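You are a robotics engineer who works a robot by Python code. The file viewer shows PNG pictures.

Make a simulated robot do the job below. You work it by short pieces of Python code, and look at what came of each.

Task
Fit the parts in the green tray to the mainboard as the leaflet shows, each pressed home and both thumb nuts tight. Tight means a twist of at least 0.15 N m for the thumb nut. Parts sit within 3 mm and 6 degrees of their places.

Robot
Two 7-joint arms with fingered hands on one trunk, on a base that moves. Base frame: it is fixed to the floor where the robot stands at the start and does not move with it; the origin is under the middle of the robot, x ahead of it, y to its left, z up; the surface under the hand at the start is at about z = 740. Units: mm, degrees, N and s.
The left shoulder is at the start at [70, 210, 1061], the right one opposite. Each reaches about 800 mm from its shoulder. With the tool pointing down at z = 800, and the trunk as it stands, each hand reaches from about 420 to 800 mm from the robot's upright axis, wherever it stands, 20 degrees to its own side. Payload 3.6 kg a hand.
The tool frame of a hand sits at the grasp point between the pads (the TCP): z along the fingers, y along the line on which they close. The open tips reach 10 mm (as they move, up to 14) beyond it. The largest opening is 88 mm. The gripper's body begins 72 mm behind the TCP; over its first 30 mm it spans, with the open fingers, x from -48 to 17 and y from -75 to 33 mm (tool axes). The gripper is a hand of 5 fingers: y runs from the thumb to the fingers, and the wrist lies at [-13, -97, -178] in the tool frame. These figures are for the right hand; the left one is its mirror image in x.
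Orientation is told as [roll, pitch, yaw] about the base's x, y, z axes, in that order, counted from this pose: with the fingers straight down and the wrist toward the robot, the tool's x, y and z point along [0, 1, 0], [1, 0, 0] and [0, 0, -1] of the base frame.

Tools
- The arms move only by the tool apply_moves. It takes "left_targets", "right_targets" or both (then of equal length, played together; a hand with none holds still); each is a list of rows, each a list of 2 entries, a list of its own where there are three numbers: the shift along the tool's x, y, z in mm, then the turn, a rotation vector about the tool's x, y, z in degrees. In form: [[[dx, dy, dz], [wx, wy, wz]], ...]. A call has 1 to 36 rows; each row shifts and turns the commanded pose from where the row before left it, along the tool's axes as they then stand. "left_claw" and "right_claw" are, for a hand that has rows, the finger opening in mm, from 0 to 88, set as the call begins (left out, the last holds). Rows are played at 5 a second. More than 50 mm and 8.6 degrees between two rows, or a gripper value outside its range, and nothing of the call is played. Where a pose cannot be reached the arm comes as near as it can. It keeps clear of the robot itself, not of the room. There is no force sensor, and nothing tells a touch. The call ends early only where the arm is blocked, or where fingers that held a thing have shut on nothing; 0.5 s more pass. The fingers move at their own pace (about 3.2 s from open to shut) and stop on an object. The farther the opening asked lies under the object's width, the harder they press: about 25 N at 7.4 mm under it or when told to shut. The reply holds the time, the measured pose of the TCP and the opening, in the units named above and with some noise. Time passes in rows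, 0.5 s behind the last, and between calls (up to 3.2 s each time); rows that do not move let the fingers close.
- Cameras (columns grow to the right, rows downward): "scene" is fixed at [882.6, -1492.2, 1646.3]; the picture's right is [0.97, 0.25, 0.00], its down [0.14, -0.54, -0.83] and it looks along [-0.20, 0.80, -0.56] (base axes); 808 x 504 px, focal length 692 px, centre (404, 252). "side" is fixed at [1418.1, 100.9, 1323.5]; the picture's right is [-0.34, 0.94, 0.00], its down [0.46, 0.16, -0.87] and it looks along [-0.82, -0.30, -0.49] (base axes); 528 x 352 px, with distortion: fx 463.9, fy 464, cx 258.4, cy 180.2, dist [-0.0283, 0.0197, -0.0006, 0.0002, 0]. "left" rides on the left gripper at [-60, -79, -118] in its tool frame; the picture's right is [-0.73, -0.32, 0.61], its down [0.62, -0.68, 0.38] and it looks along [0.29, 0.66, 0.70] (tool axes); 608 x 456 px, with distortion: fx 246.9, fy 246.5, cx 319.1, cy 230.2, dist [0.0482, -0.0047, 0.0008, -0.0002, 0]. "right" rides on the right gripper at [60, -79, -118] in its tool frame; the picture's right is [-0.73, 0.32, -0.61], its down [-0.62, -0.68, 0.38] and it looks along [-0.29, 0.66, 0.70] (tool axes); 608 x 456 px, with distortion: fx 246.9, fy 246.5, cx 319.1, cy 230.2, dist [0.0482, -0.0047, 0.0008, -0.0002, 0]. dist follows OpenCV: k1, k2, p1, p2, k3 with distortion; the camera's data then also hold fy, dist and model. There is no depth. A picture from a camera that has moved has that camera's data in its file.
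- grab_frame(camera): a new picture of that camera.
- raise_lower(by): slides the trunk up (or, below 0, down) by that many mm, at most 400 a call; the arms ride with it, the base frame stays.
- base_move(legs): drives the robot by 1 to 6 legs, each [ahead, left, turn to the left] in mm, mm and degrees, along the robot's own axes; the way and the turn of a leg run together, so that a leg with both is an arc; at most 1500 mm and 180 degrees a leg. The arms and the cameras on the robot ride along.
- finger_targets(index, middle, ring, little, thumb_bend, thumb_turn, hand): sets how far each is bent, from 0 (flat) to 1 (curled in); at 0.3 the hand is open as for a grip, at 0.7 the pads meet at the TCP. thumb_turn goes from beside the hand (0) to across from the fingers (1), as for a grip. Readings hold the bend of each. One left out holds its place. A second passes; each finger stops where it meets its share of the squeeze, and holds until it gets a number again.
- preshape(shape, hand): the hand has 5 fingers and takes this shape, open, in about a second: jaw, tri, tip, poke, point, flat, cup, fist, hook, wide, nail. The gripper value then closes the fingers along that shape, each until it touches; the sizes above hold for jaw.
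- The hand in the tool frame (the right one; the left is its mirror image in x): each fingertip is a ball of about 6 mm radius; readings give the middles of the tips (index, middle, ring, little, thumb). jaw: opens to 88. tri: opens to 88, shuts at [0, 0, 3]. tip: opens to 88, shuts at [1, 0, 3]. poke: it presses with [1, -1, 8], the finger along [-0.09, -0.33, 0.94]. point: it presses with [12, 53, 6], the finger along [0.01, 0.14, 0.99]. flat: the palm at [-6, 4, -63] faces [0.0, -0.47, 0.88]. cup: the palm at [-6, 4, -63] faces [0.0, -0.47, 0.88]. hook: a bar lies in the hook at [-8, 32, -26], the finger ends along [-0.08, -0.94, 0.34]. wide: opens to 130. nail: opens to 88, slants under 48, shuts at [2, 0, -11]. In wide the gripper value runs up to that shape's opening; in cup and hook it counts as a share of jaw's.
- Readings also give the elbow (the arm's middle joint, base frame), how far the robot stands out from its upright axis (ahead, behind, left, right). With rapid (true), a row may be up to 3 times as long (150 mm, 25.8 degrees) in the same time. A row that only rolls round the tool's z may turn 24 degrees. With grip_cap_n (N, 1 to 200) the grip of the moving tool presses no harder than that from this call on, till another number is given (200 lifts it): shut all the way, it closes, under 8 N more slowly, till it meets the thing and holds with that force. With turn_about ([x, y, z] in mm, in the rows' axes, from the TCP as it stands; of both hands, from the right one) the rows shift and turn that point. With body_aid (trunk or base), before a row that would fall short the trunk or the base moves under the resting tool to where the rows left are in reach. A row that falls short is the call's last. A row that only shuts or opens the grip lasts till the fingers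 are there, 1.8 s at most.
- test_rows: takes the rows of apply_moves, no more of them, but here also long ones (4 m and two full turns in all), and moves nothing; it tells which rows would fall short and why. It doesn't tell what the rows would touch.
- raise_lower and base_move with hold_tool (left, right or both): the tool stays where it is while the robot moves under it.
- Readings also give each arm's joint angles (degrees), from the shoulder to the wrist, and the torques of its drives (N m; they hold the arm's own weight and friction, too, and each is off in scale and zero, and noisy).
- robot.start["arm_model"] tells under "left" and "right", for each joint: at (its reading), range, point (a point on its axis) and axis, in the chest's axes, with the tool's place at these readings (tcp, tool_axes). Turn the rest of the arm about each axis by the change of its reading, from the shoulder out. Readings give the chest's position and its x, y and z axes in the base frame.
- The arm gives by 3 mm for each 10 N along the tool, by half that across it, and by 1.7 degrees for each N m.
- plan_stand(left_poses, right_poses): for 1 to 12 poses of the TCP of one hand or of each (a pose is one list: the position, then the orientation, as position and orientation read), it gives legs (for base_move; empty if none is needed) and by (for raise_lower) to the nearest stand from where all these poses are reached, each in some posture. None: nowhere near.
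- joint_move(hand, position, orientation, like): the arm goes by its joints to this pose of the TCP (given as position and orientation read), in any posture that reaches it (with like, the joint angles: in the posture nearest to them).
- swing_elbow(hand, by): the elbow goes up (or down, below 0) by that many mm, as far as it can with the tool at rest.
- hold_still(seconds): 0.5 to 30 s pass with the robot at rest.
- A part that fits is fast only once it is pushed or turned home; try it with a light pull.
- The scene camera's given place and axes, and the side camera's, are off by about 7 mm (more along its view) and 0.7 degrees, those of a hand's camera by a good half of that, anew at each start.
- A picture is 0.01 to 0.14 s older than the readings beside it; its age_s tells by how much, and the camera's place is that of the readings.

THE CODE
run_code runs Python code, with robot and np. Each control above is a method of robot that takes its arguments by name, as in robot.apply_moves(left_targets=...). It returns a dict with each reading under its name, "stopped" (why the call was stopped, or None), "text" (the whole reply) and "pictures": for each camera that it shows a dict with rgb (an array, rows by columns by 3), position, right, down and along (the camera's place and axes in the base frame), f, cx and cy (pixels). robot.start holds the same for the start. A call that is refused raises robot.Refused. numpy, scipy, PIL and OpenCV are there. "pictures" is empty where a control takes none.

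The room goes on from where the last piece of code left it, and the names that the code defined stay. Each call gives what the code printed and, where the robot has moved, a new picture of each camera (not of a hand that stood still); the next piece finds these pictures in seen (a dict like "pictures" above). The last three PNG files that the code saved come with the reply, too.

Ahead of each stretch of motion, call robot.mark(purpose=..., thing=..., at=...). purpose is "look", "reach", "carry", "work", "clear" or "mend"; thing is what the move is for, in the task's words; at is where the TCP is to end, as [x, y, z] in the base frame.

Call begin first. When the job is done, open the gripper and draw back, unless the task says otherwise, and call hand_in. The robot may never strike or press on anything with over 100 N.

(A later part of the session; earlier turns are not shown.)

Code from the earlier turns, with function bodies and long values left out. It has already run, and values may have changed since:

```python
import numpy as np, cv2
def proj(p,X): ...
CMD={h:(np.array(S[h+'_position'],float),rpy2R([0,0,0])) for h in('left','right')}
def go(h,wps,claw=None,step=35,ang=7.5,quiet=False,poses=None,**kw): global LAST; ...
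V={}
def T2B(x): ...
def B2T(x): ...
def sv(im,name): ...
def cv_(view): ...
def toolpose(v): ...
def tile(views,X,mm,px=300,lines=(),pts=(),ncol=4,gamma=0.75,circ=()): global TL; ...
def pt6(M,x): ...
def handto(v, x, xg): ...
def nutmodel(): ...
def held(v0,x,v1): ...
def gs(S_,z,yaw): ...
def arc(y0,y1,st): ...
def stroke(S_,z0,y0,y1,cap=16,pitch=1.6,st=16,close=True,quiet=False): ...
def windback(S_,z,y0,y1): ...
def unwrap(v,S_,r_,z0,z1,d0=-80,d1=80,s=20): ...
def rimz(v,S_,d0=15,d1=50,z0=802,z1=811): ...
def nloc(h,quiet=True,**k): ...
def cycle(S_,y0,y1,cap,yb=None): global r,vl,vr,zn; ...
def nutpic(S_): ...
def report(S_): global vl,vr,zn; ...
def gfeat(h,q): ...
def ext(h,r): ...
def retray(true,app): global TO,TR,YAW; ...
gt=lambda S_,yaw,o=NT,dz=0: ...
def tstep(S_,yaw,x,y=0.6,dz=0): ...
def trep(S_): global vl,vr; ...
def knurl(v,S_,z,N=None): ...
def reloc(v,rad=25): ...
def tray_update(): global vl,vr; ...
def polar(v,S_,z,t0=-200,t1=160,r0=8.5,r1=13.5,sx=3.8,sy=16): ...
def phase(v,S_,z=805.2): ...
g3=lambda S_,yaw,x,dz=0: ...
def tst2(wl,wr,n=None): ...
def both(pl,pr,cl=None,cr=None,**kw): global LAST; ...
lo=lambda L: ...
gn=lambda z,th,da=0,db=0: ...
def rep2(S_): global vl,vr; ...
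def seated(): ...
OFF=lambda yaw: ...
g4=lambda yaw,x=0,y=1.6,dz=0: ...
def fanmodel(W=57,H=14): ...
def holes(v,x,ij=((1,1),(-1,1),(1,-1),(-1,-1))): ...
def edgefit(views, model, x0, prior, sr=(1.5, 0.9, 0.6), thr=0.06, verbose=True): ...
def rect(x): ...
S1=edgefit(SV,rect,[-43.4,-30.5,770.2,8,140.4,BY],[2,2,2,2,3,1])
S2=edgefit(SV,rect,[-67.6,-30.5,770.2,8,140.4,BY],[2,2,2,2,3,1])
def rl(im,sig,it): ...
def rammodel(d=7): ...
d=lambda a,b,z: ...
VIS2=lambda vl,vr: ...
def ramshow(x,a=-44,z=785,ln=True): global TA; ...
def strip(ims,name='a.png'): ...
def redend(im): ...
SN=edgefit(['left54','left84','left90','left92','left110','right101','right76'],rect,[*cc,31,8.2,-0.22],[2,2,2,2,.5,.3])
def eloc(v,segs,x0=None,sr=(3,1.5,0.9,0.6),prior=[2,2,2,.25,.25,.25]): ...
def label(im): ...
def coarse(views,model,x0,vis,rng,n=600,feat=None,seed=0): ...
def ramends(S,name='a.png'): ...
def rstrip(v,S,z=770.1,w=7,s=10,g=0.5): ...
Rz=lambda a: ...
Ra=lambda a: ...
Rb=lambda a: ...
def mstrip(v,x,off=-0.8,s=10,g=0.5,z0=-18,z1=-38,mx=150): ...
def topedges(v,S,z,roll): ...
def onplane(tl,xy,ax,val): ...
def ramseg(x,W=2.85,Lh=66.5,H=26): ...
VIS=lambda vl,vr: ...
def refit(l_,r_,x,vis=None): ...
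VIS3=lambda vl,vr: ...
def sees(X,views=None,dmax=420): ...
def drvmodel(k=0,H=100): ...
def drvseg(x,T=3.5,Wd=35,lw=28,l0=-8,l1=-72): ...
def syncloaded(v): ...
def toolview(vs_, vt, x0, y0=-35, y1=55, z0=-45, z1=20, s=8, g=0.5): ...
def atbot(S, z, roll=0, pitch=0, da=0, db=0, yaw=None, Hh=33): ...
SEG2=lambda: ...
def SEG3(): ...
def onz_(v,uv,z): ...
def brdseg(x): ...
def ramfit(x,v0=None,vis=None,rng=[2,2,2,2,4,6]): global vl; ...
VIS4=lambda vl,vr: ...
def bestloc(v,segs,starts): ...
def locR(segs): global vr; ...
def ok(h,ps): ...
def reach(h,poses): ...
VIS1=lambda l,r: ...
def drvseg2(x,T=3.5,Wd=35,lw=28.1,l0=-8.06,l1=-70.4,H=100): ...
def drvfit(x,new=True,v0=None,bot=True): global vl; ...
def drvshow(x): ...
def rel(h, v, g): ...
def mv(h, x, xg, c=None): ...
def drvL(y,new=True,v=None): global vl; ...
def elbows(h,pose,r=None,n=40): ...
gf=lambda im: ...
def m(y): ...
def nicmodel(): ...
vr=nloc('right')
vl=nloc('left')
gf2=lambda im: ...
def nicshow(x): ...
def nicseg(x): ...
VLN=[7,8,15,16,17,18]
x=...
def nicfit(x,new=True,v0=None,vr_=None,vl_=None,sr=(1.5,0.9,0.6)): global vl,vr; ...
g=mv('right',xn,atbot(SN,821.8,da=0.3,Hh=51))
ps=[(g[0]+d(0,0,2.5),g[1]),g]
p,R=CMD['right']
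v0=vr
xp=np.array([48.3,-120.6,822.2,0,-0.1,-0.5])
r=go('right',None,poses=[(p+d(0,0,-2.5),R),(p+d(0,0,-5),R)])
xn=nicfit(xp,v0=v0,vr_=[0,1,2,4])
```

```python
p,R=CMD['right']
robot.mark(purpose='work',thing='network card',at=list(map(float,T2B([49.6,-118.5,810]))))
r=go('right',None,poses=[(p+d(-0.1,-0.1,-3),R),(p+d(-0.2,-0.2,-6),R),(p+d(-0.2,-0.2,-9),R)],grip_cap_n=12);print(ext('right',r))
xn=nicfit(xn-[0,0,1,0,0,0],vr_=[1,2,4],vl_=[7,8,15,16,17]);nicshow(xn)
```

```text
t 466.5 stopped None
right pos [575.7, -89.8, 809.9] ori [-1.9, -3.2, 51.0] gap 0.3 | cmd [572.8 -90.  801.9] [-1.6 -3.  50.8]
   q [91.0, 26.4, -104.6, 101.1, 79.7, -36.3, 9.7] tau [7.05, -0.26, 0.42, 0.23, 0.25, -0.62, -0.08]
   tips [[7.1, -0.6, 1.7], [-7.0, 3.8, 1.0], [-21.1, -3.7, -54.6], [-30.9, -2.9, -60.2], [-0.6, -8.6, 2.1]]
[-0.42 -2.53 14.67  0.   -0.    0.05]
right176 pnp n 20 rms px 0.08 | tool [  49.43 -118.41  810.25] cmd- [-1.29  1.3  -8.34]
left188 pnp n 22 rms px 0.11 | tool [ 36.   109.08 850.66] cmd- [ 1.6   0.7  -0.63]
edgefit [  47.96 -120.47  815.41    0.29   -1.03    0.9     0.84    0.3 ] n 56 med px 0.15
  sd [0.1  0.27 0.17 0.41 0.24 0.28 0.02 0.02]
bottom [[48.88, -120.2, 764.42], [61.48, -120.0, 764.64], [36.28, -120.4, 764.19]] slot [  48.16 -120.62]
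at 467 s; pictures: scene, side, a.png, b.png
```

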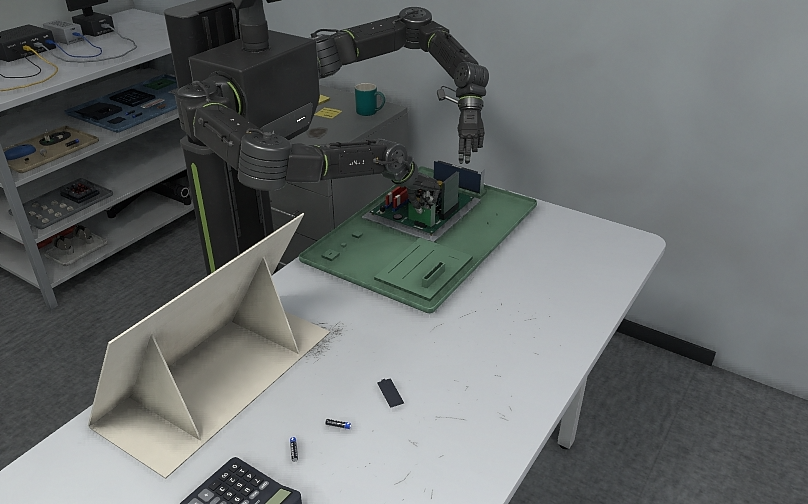

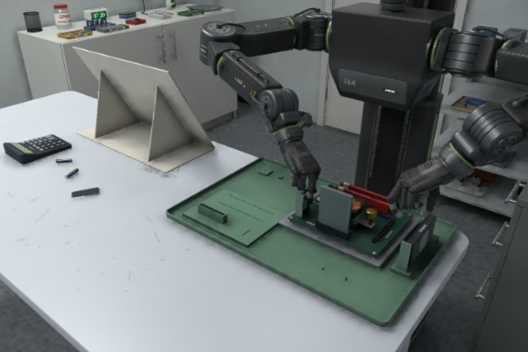

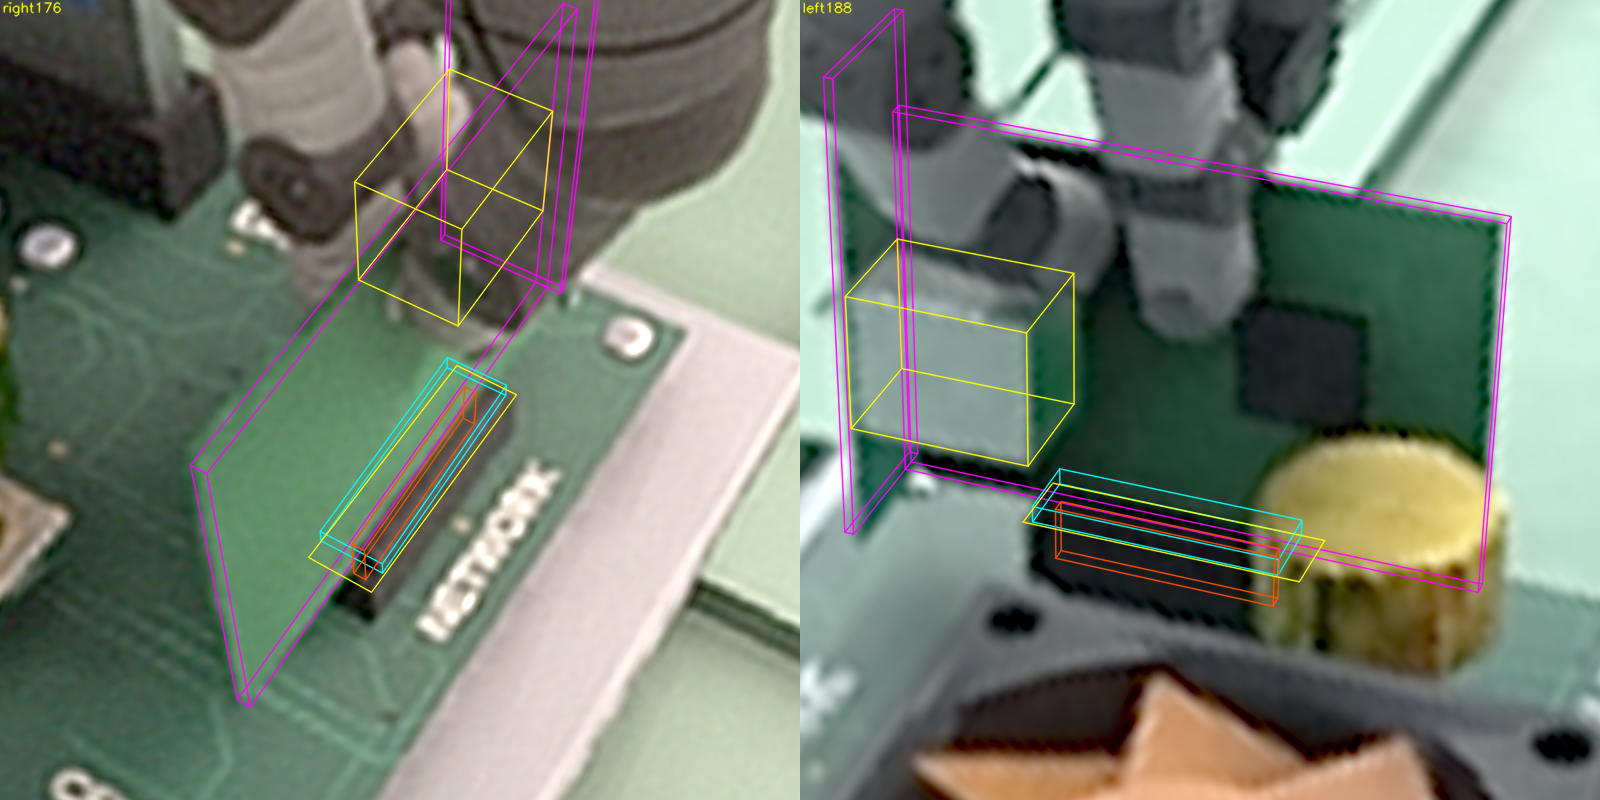

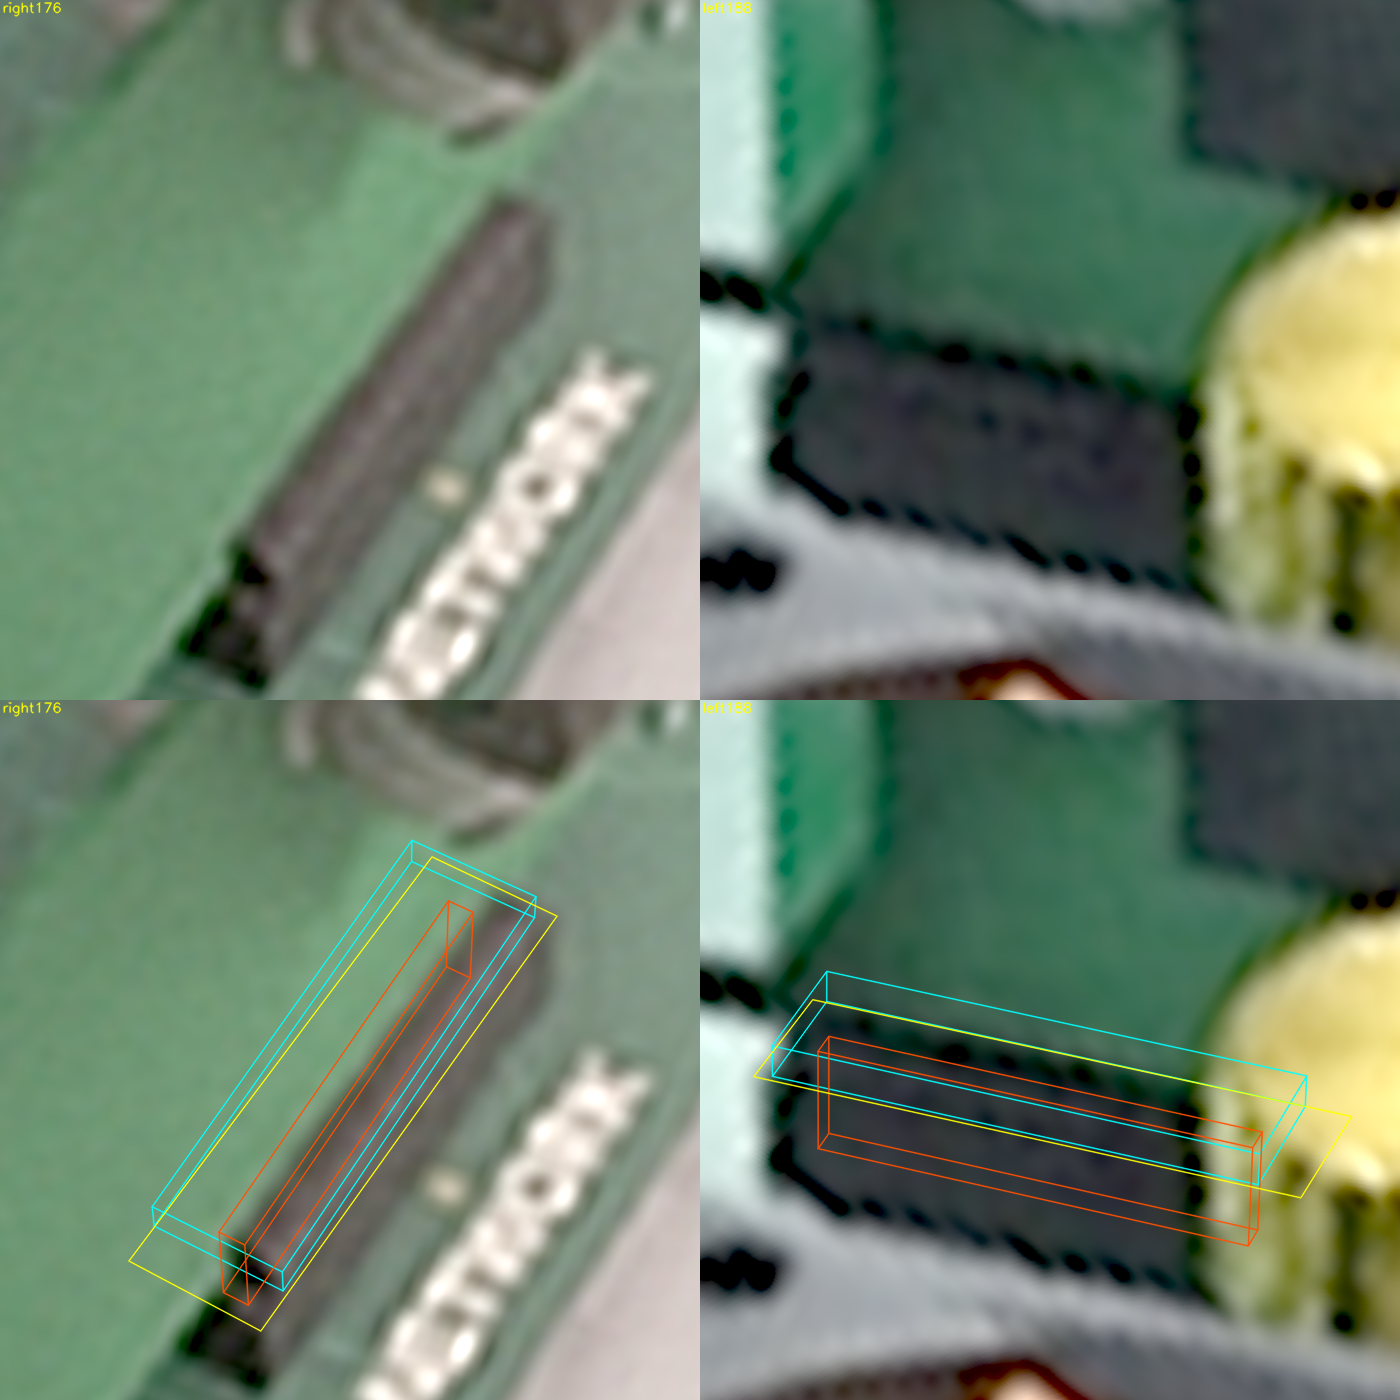

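```python
p,R=CMD['right']
r=go('right',None,poses=[(p+d(0.3,0,-2.5),R),(p+d(0.5,0,-4.5),R)],grip_cap_n=15);print(ext('right',r))
xn=nicfit(xn,vr_=[1,2,4],vl_=[7,8,15,16,17]);nicshow(xn)
```

```text
t 467.3 stopped None
right pos [574.5, -89.4, 808.5] ori [-2.1, -3.2, 51.0] gap 0.3 | cmd [573.3 -90.2 797.4] [-1.6 -3.  50.8]
   q [90.7, 26.3, -104.6, 100.9, 79.5, -36.1, 9.6] tau [4.06, 1.14, -2.96, -1.08, -0.07, -1.72, -0.26]
   tips [[4.1, -2.0, 2.2], [-7.9, 3.1, 0.7], [-21.1, -3.7, -54.6], [-30.9, -2.9, -60.2], [-2.4, -8.5, 2.2]]
[-2.73 -0.62 22.55  0.   -0.    0.01]
right177 pnp n 18 rms px 0.06 | tool [  48.87 -117.16  809.19] cmd- [ -0.22   0.06 -11.78]
left189 pnp n 22 rms px 0.15 | tool [ 35.47 109.45 850.98] cmd- [ 2.14  0.33 -0.95]
edgefit [  48.02 -120.87  815.27    0.95   -0.98    0.73    0.84    0.3 ] n 57 med px 0.18
  sd [0.12 0.31 0.2  0.46 0.25 0.26 0.02 0.02]
bottom [[48.88, -120.02, 764.28], [61.47, -119.86, 764.5], [36.28, -120.18, 764.07]] slot [  48.16 -120.62]
at 467 s; pictures: scene, side, a.png, b.png
```

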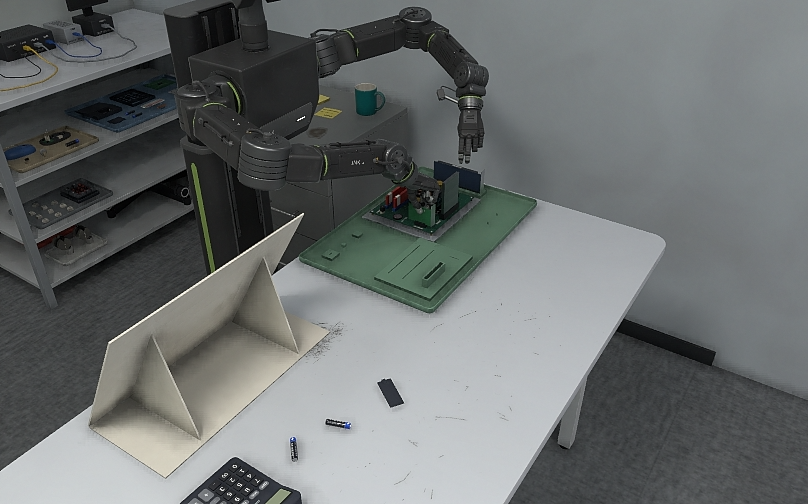

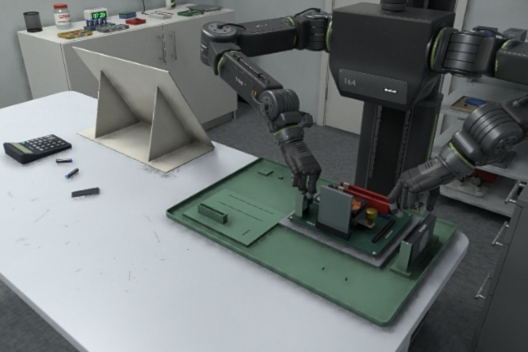

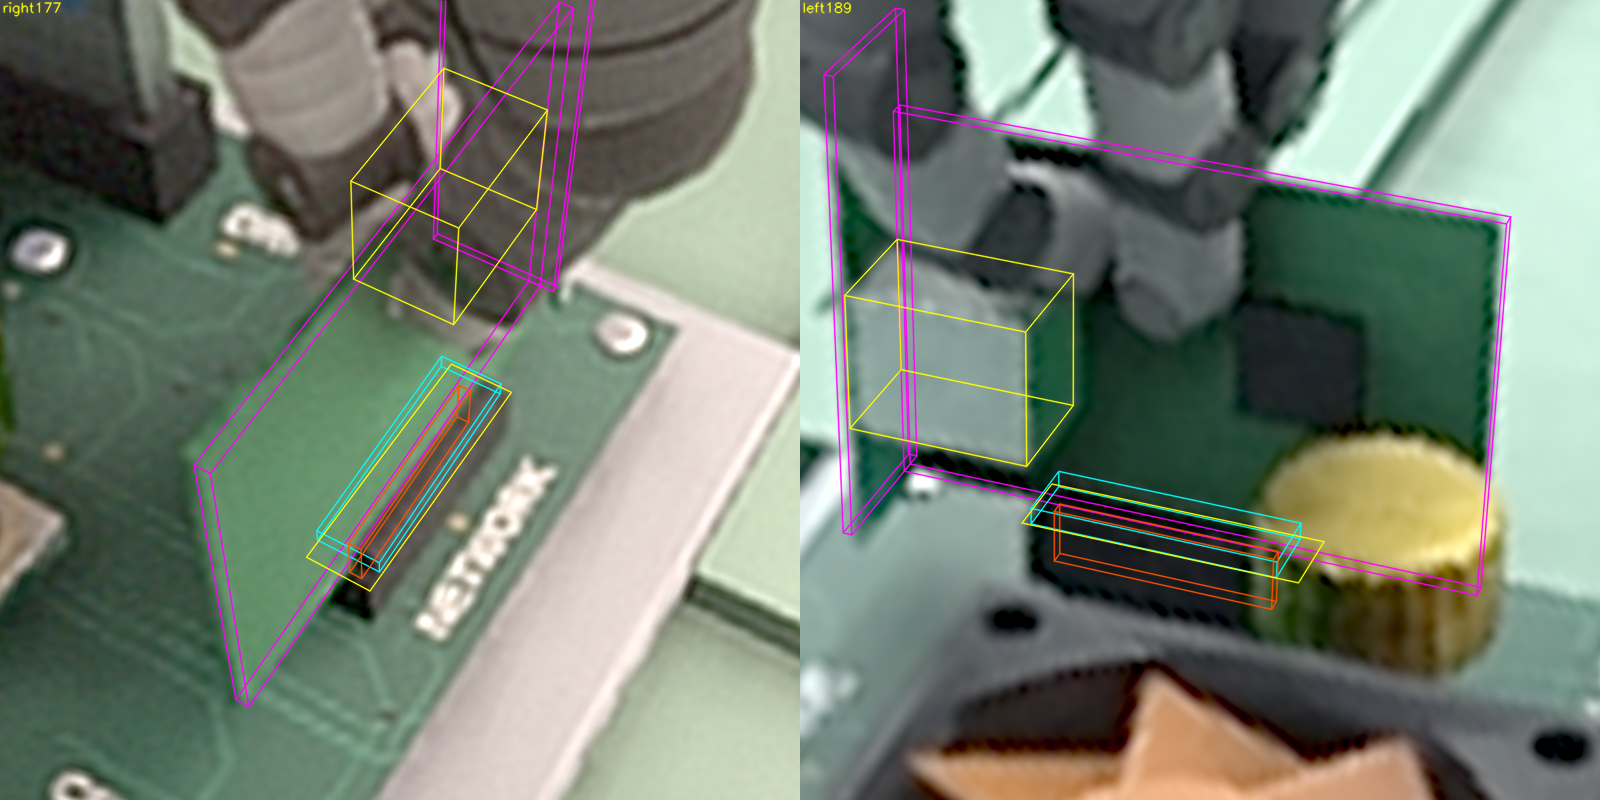

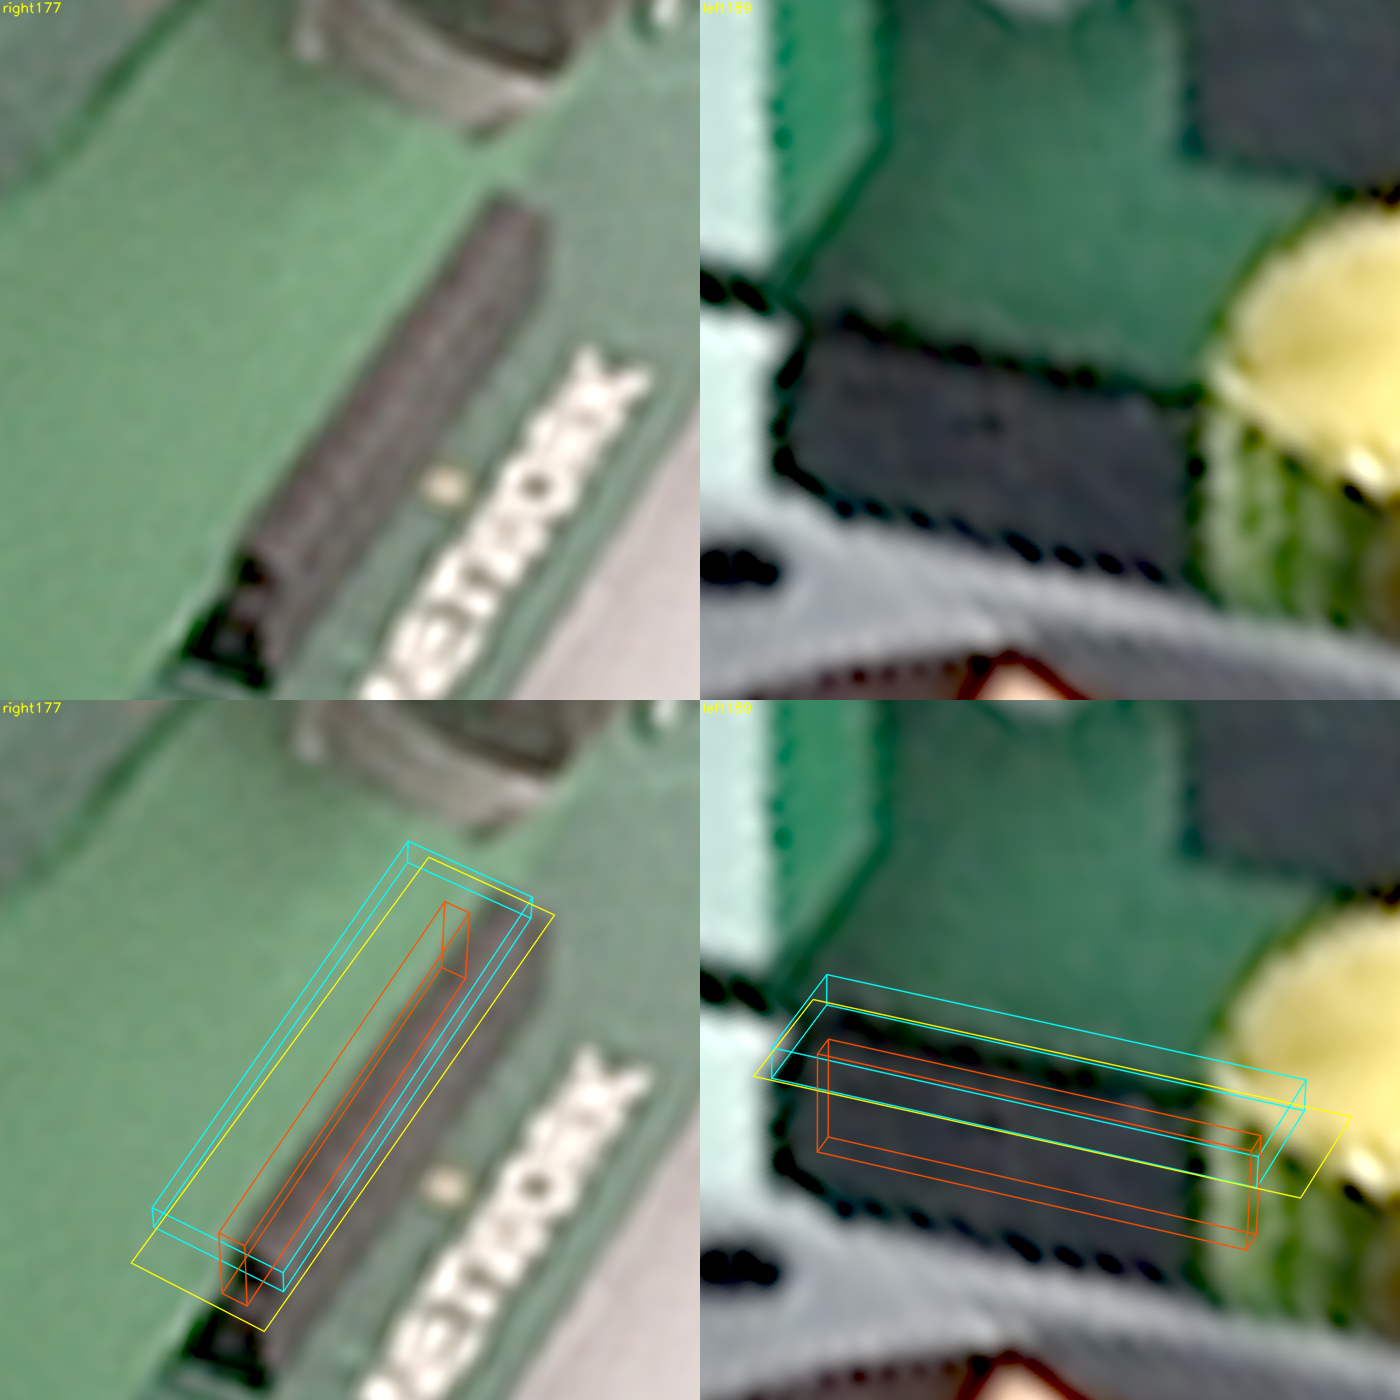

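```python
p,R=CMD['right']
r=go('right',None,poses=[(p+d(-0.2,0.3,6),R),(p+d(-0.4,0.6,11),R),(p+d(-0.4,0.6,14.2),R)],grip_cap_n=11);print(ext('right',r))
xn=nicfit(xn,vr_=[1,2,4],vl_=[7,8,15,16,17]);nicshow(xn)
```

```text
t 468.3 stopped None
right pos [574.6, -90.6, 810.0] ori [-1.7, -2.8, 50.9] gap 0.0 | cmd [573.1 -89.5 811.6] [-1.6 -3.  50.8]
   q [91.7, 26.3, -105.1, 101.3, 80.3, -36.3, 9.8] tau [16.86, 1.42, 7.81, -0.14, -0.23, 1.19, 0.02]
   tips [[6.0, -0.9, 1.7], [-7.0, 3.7, 2.1], [-21.1, -3.7, -54.6], [-30.9, -2.9, -60.2], [-0.7, -8.8, 2.1]]
[-1.37  0.08 -5.62  0.    0.01  0.09]
right178 pnp n 19 rms px 0.08 | tool [  49.28 -118.51  811.09] cmd- [-1.03  2.01  0.52]
left190 pnp n 22 rms px 0.12 | tool [ 37.22 109.3  850.26] cmd- [ 0.39  0.49 -0.23]
edgefit [  47.89 -120.81  815.25    0.8    -0.88    0.61    0.84    0.3 ] n 58 med px 0.15
  sd [0.1  0.29 0.19 0.44 0.25 0.24 0.02 0.02]
bottom [[48.66, -120.09, 764.26], [61.26, -119.95, 764.46], [36.07, -120.22, 764.07]] slot [  48.16 -120.62]
at 468 s; pictures: scene, side, a.png, b.png
```

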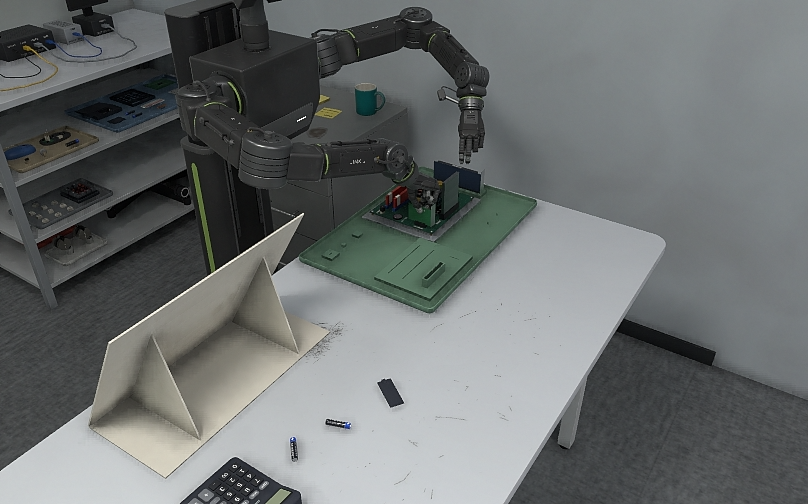

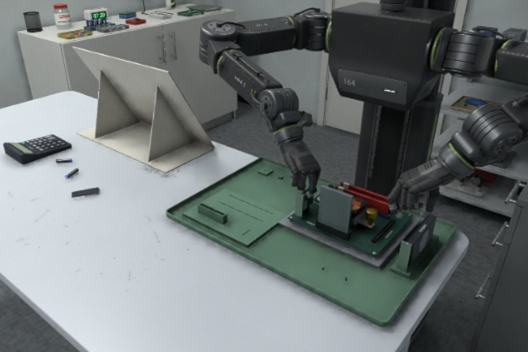

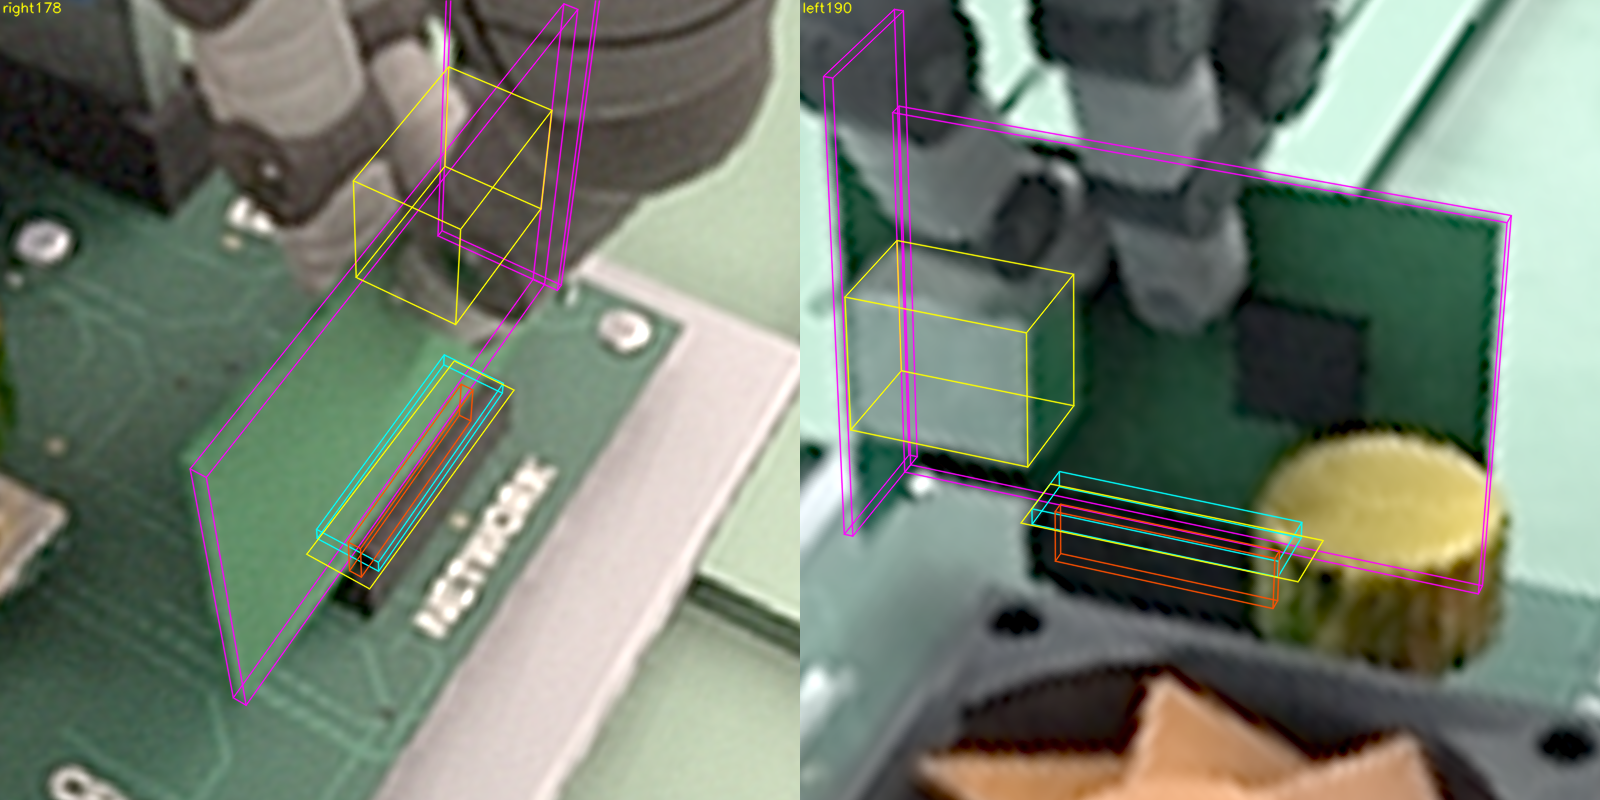

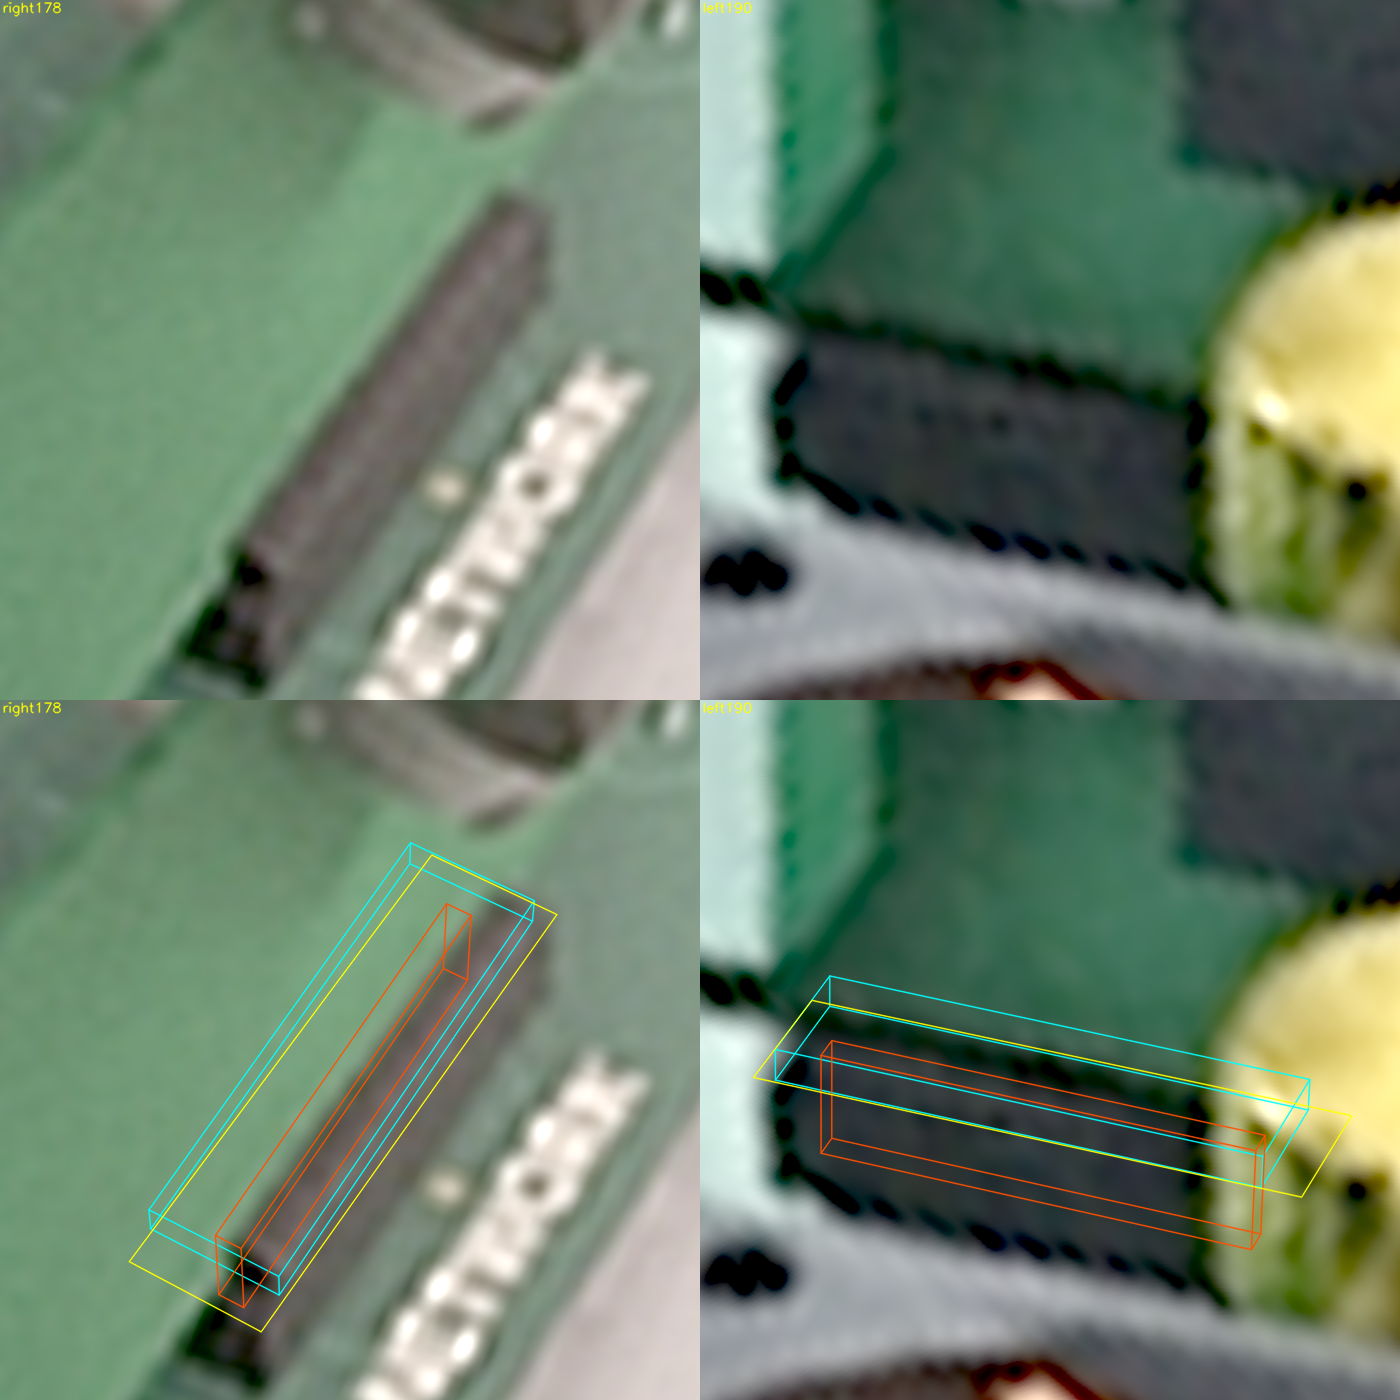

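```python
XNH=xn.copy()
print(sees([-55,-30,770],dmax=260))
for v in V:
    if v.startswith('right') and v[5:].isdigit() and 109<=int(v[5:])<=154: print(v,V[v]['rd']['t'],B2T(toolpose(v)[0]).round(1),V[v]['rd']['right_finger_gap'])
print([v for v in V if not v[-1].isdigit()])
```

```text
[('left27', 125, [-69, -61, 891]), ('left24', 139, [-70, -92, 894]), ('left72', 150, [-65, -41, 920]), ('right24', 152, [-120, -116, 879]), ('left74', 152, [-78, -17, 920]), ('right138', 154, [-132, 10, 898]), ('left54', 159, [-88, 13, 920]), ('left102', 160, [-25, 13, 921]), ('left94', 161, [-89, -74, 921]), ('right106', 168, [-64, 46, 920]), ('right133', 168, [-136, 36, 902]), ('right102', 172, [-128, -146, 875]), ('left40', 173, [-70, -89, 932]), ('left103', 173, [15, 20, 921]), ('right158', 173, [-129, 3, 923]), ('right121', 174, [-118, 54, 910]), ('left113', 177, [-78, -125, 918]), ('right156', 178, [-172, 31, 891]), ('left48', 181, [32, -79, 922]), ('left90', 183, [-86, 4, 947]), ('left111', 188, [-65, -147, 918]), ('left104', 191, [55, 11, 921]), ('left58', 192, [-65, 91, 920]), ('right109', 196, [-64, 45, 951]), ('right144', 197, [-172, 34, 916]), ('left63', 201, [-42, 104, 919]), ('right11', 204, [-155, -151, 901]), ('left108', 205, [-39, -171, 918]), ('left66', 218, [-4, 120, 921]), ('left106', 219, [-4, -183, 920]), ('right15', 224, [-155, -151, 931]), ('tmpR', 229, [-117, -165, 945]), ('left59', 233, [54, 110, 921]), ('left93', 233, [26, -183, 927])]
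right109 338.8 [ 11.9 -19.6 831.8] 66.6
right110 342.2 [  84.7 -246.1  795. ] 16.6
right111 343.5 [  82.  -246.4  774.3] 16.6
right112 345.2 [  82.2 -246.5  774.2] 0.2
right113 346.3 [  81.6 -245.9  789.3] 0.2
right114 350.7 [-45.7 -30.5 803.5] 0.2
right115 351.7 [-44.9 -28.2 800.9] 0.2
right116 353.5 [-44.4 -28.1 797.7] 0.2
right117 354.9 [-45.2 -28.8 801.2] 0.2
right118 356.2 [-44.3 -28.7 801.1] 0.2
right119 356.2 [-42.4 -29.8 802.1] 0.2
right120 356.2 [-42.5 -29.7 802. ] 0.2
right121 360.7 [-44.1 -29.  800.3] 0.2
right122 362.4 [-44.9 -29.7 800.6] 0.2
right123 369.7 [-43.4 -30.9 797.8] 0.4
right124 369.7 [-44.3 -29.1 800.2] 0.4
right125 370.8 [-43.6 -29.7 800.9] 0.2
right126 372.6 [-43.5 -29.9 800.8] 0.2
right127 374.0 [-44.2 -29.4 797.6] 0.3
right128 375.5 [-43.6 -29.  796.3] 0.9
right129 376.2 [-44.1 -29.3 797.8] 0.9
right130 377.4 [-44.7 -28.8 797.5] 1.0
right131 378.9 [-43.6 -27.7 800. ] 1.0
right132 380.5 [-43.6 -29.5 797.3] 1.0
right133 382.4 [-45.4 -29.2 793.4] 0.9
right134 383.7 [-44.8 -29.4 790.1] 1.7
right135 385.0 [-45.4 -29.5 792.7] 1.9
right136 388.1 [-43.5 -57.4 794.2] 12.2
right137 391.9 [-43.6 -57.4 790.2] 1.7
right138 393.1 [-43.5 -58.1 789.4] 1.2
right139 394.8 [-43.6 -58.4 792.2] 0.6
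right140 399.9 [ 120.1 -246.2  792.9] 15.2
right141 402.7 [ 120.7 -247.8  774.6] 0.4
right142 404.2 [ 122.  -247.1  791.2] 0.4
right143 408.7 [-74.  -32.  806.1] 1.2
right144 412.8 [-73.  -30.5 814.7] 2.7
right145 414.4 [-69.1 -32.  802.1] 0.8
right146 414.4 [-69.9 -30.2 803.7] 0.8
right147 415.5 [-71.3 -30.3 802.4] 2.7
right148 417.0 [-70.3 -29.5 799. ] 2.8
right149 417.9 [-70.6 -29.3 797.9] 3.0
right150 419.2 [-70.3 -29.8 797.4] 2.4
right151 420.3 [-70.4 -29.6 797.5] 1.9
right152 421.9 [-69.7 -29.6 794.9] 2.8
right153 423.5 [-69.7 -29.2 792.5] 4.1
right154 424.6 [-69.4 -29.5 794.4] 3.1
['leaf', 'right0s', 'side0s', 'right1b', 'left6b', 'right1c', 'left8b', 'right1d', 'right1e', 'left13b', 'left14b', 'left20b', 'left33b', 'left33c', 'left33d', 'tmpR', 'rz', 'lz', 'sd', 'sc']
at 468 s; pictures: none, as the robot has not moved
```

```python
def ticks(im,s=10,txt=''):
    im=im.copy()
    for b in range(-70,71,10): cv2.line(im,(int((74-b)*s),0),(int((74-b)*s),8),(255,255,0),1);cv2.putText(im,str(b),(int((74-b)*s)-8,20),0,0.35,(255,255,0))
    cv2.putText(im,txt,(2,im.shape[0]-4),0,0.45,(0,255,255));return im
ims=[ticks(rstrip(v,S_),txt=v) for v,S_ in [('left27',S1),('left27',S2),('left72',S1),('right24',S1),('right24',S2),('left54',S1),('right138',S2),('right133',S2)]]
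sv(np.vstack(ims),'a.png')
def face(v,x,s=10,z0=-20,z1=-38,g=0.55):
    c=cv_(v);bb,zz=np.meshgrid(np.arange(74,-74,-1/s),np.arange(z0,z1,-1/s));X=pt6(np.c_[0*bb.ravel()-0.8,bb.ravel(),zz.ravel()],x);uv=proj(c,T2B(X)).reshape(*bb.shape,2).astype(np.float32)
    im=cv2.remap(V[v]['rgbf'].astype(np.float32),uv[...,0],uv[...,1],cv2.INTER_CUBIC);return ticks((255*(im.clip(0,170)/170)**g).astype(np.uint8),txt=v)
ims=[]
for v,x0 in [('right113',[82,-246.3,793,0,0,0]),('right142',[121.5,-246.8,794,0,0,0]),('right114',[-44,-30.3,807,0,0,0]),('right144',[-68,-30.3,817,0,0,0])]:
    x=coarse([v],ramseg,x0,{v:VIS('l','r')['r']},[4,3,3,8,10,10],n=1500)
    ims.append(face(v,x,z0=-14,z1=-40))
sv(np.vstack(ims),'b.png')
```

```text
coarse -4.52 [  82.5  -247.91  793.17    1.27    2.95    0.14]
coarse -4.49 [ 122.77 -245.6   795.19    1.4     0.75    2.76]
coarse -5.73 [-45.08 -32.69 808.2    2.26   4.44   1.83]
coarse -4.46 [-73.64 -29.81 819.88  -3.74   1.59  11.2 ]
at 468 s; pictures: b.png
```

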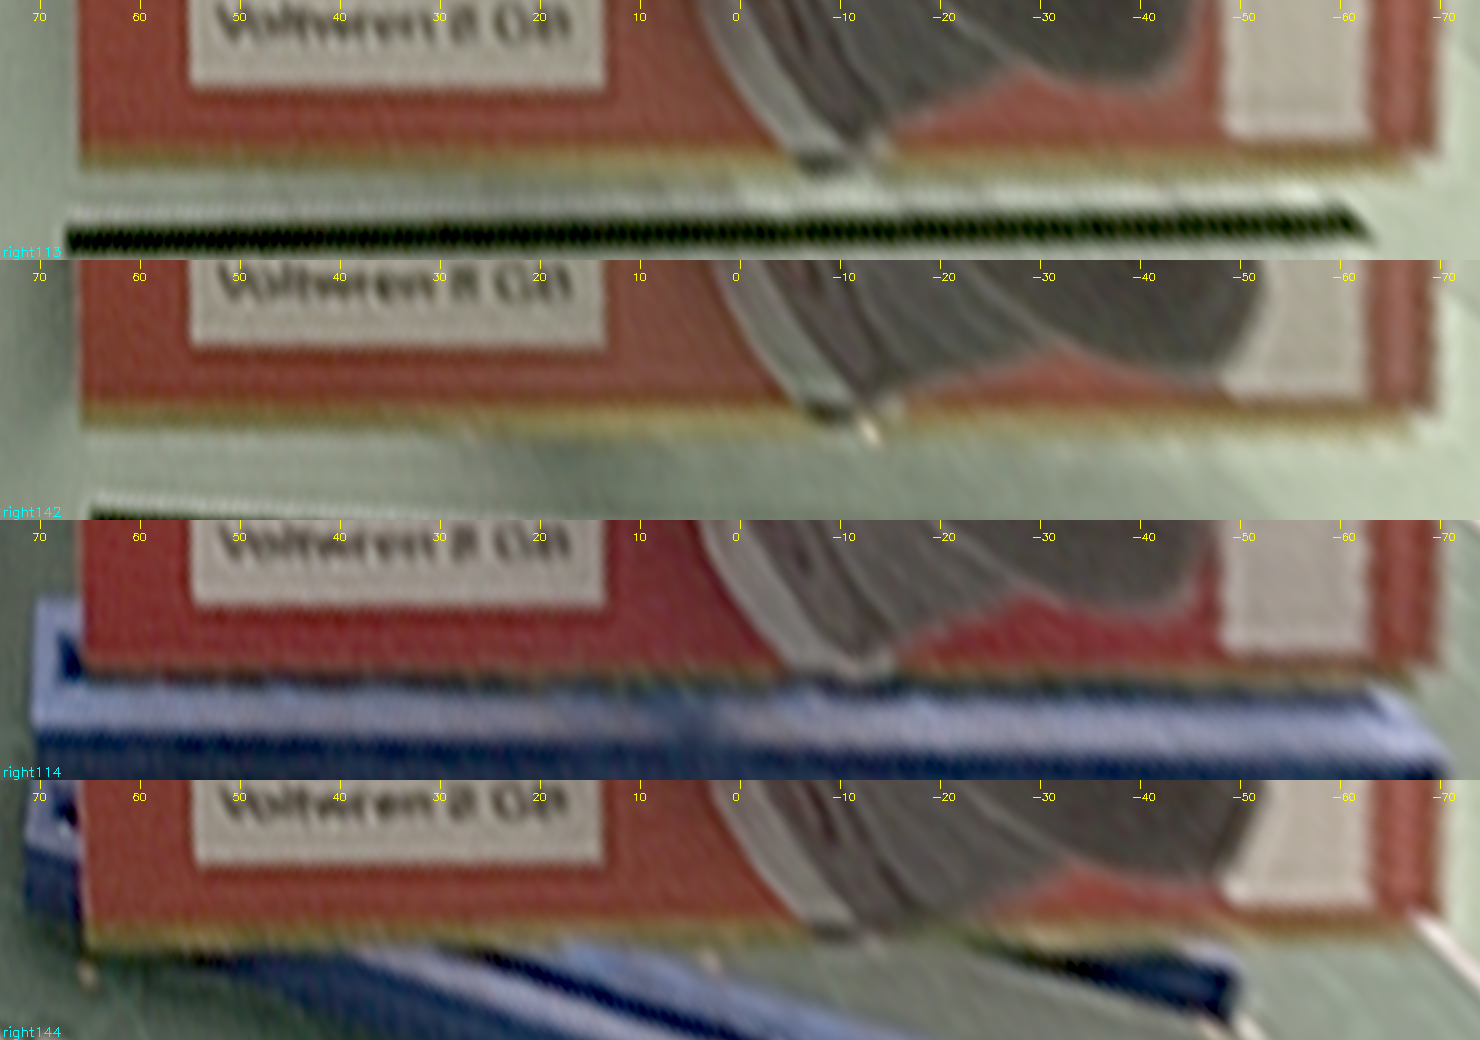

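```python
ims=[ticks(rstrip(v,S_),txt=v) for v,S_ in [('left27',S1),('left27',S2),('left72',S1),('right24',S1),('right24',S2),('left54',S1),('right138',S2),('right133',S2)]]
sv(np.vstack(ims),'c.png')
print(type(V['leaf']),[k for k in V['leaf']][:20])
import glob;print(glob.glob('*.png'))
```

```text
<class 'dict'> ['position', 'right', 'down', 'along', 'f', 'cx', 'cy', 'fy', 'dist', 'model', 'age_s', 'rgb', 'rgbf', 'cam', 'sd', 'r']
['a.png', 'c.png', 'b.png']
at 468 s; pictures: none, as the robot has not moved
```

```python
import os;print(os.getcwd(),[(f,os.path.getsize(f)) for f in glob.glob('*.png')])
im=np.vstack(ims);print(im.shape,im.dtype);sv(cv2.resize(im,None,fx=0.9,fy=0.9,interpolation=cv2.INTER_AREA),'c.png')
```

```text
/workdir/runs/start0 [('a.png', 2676893), ('c.png', 2676893), ('b.png', 1185773)]
(2240, 1480, 3) uint8
at 468 s; pictures: none, as the robot has not moved
```

```python
sv(cv2.resize(im,None,fx=1,fy=0.55,interpolation=cv2.INTER_AREA),'c.png')
```

```text
at 468 s; pictures: c.png
```

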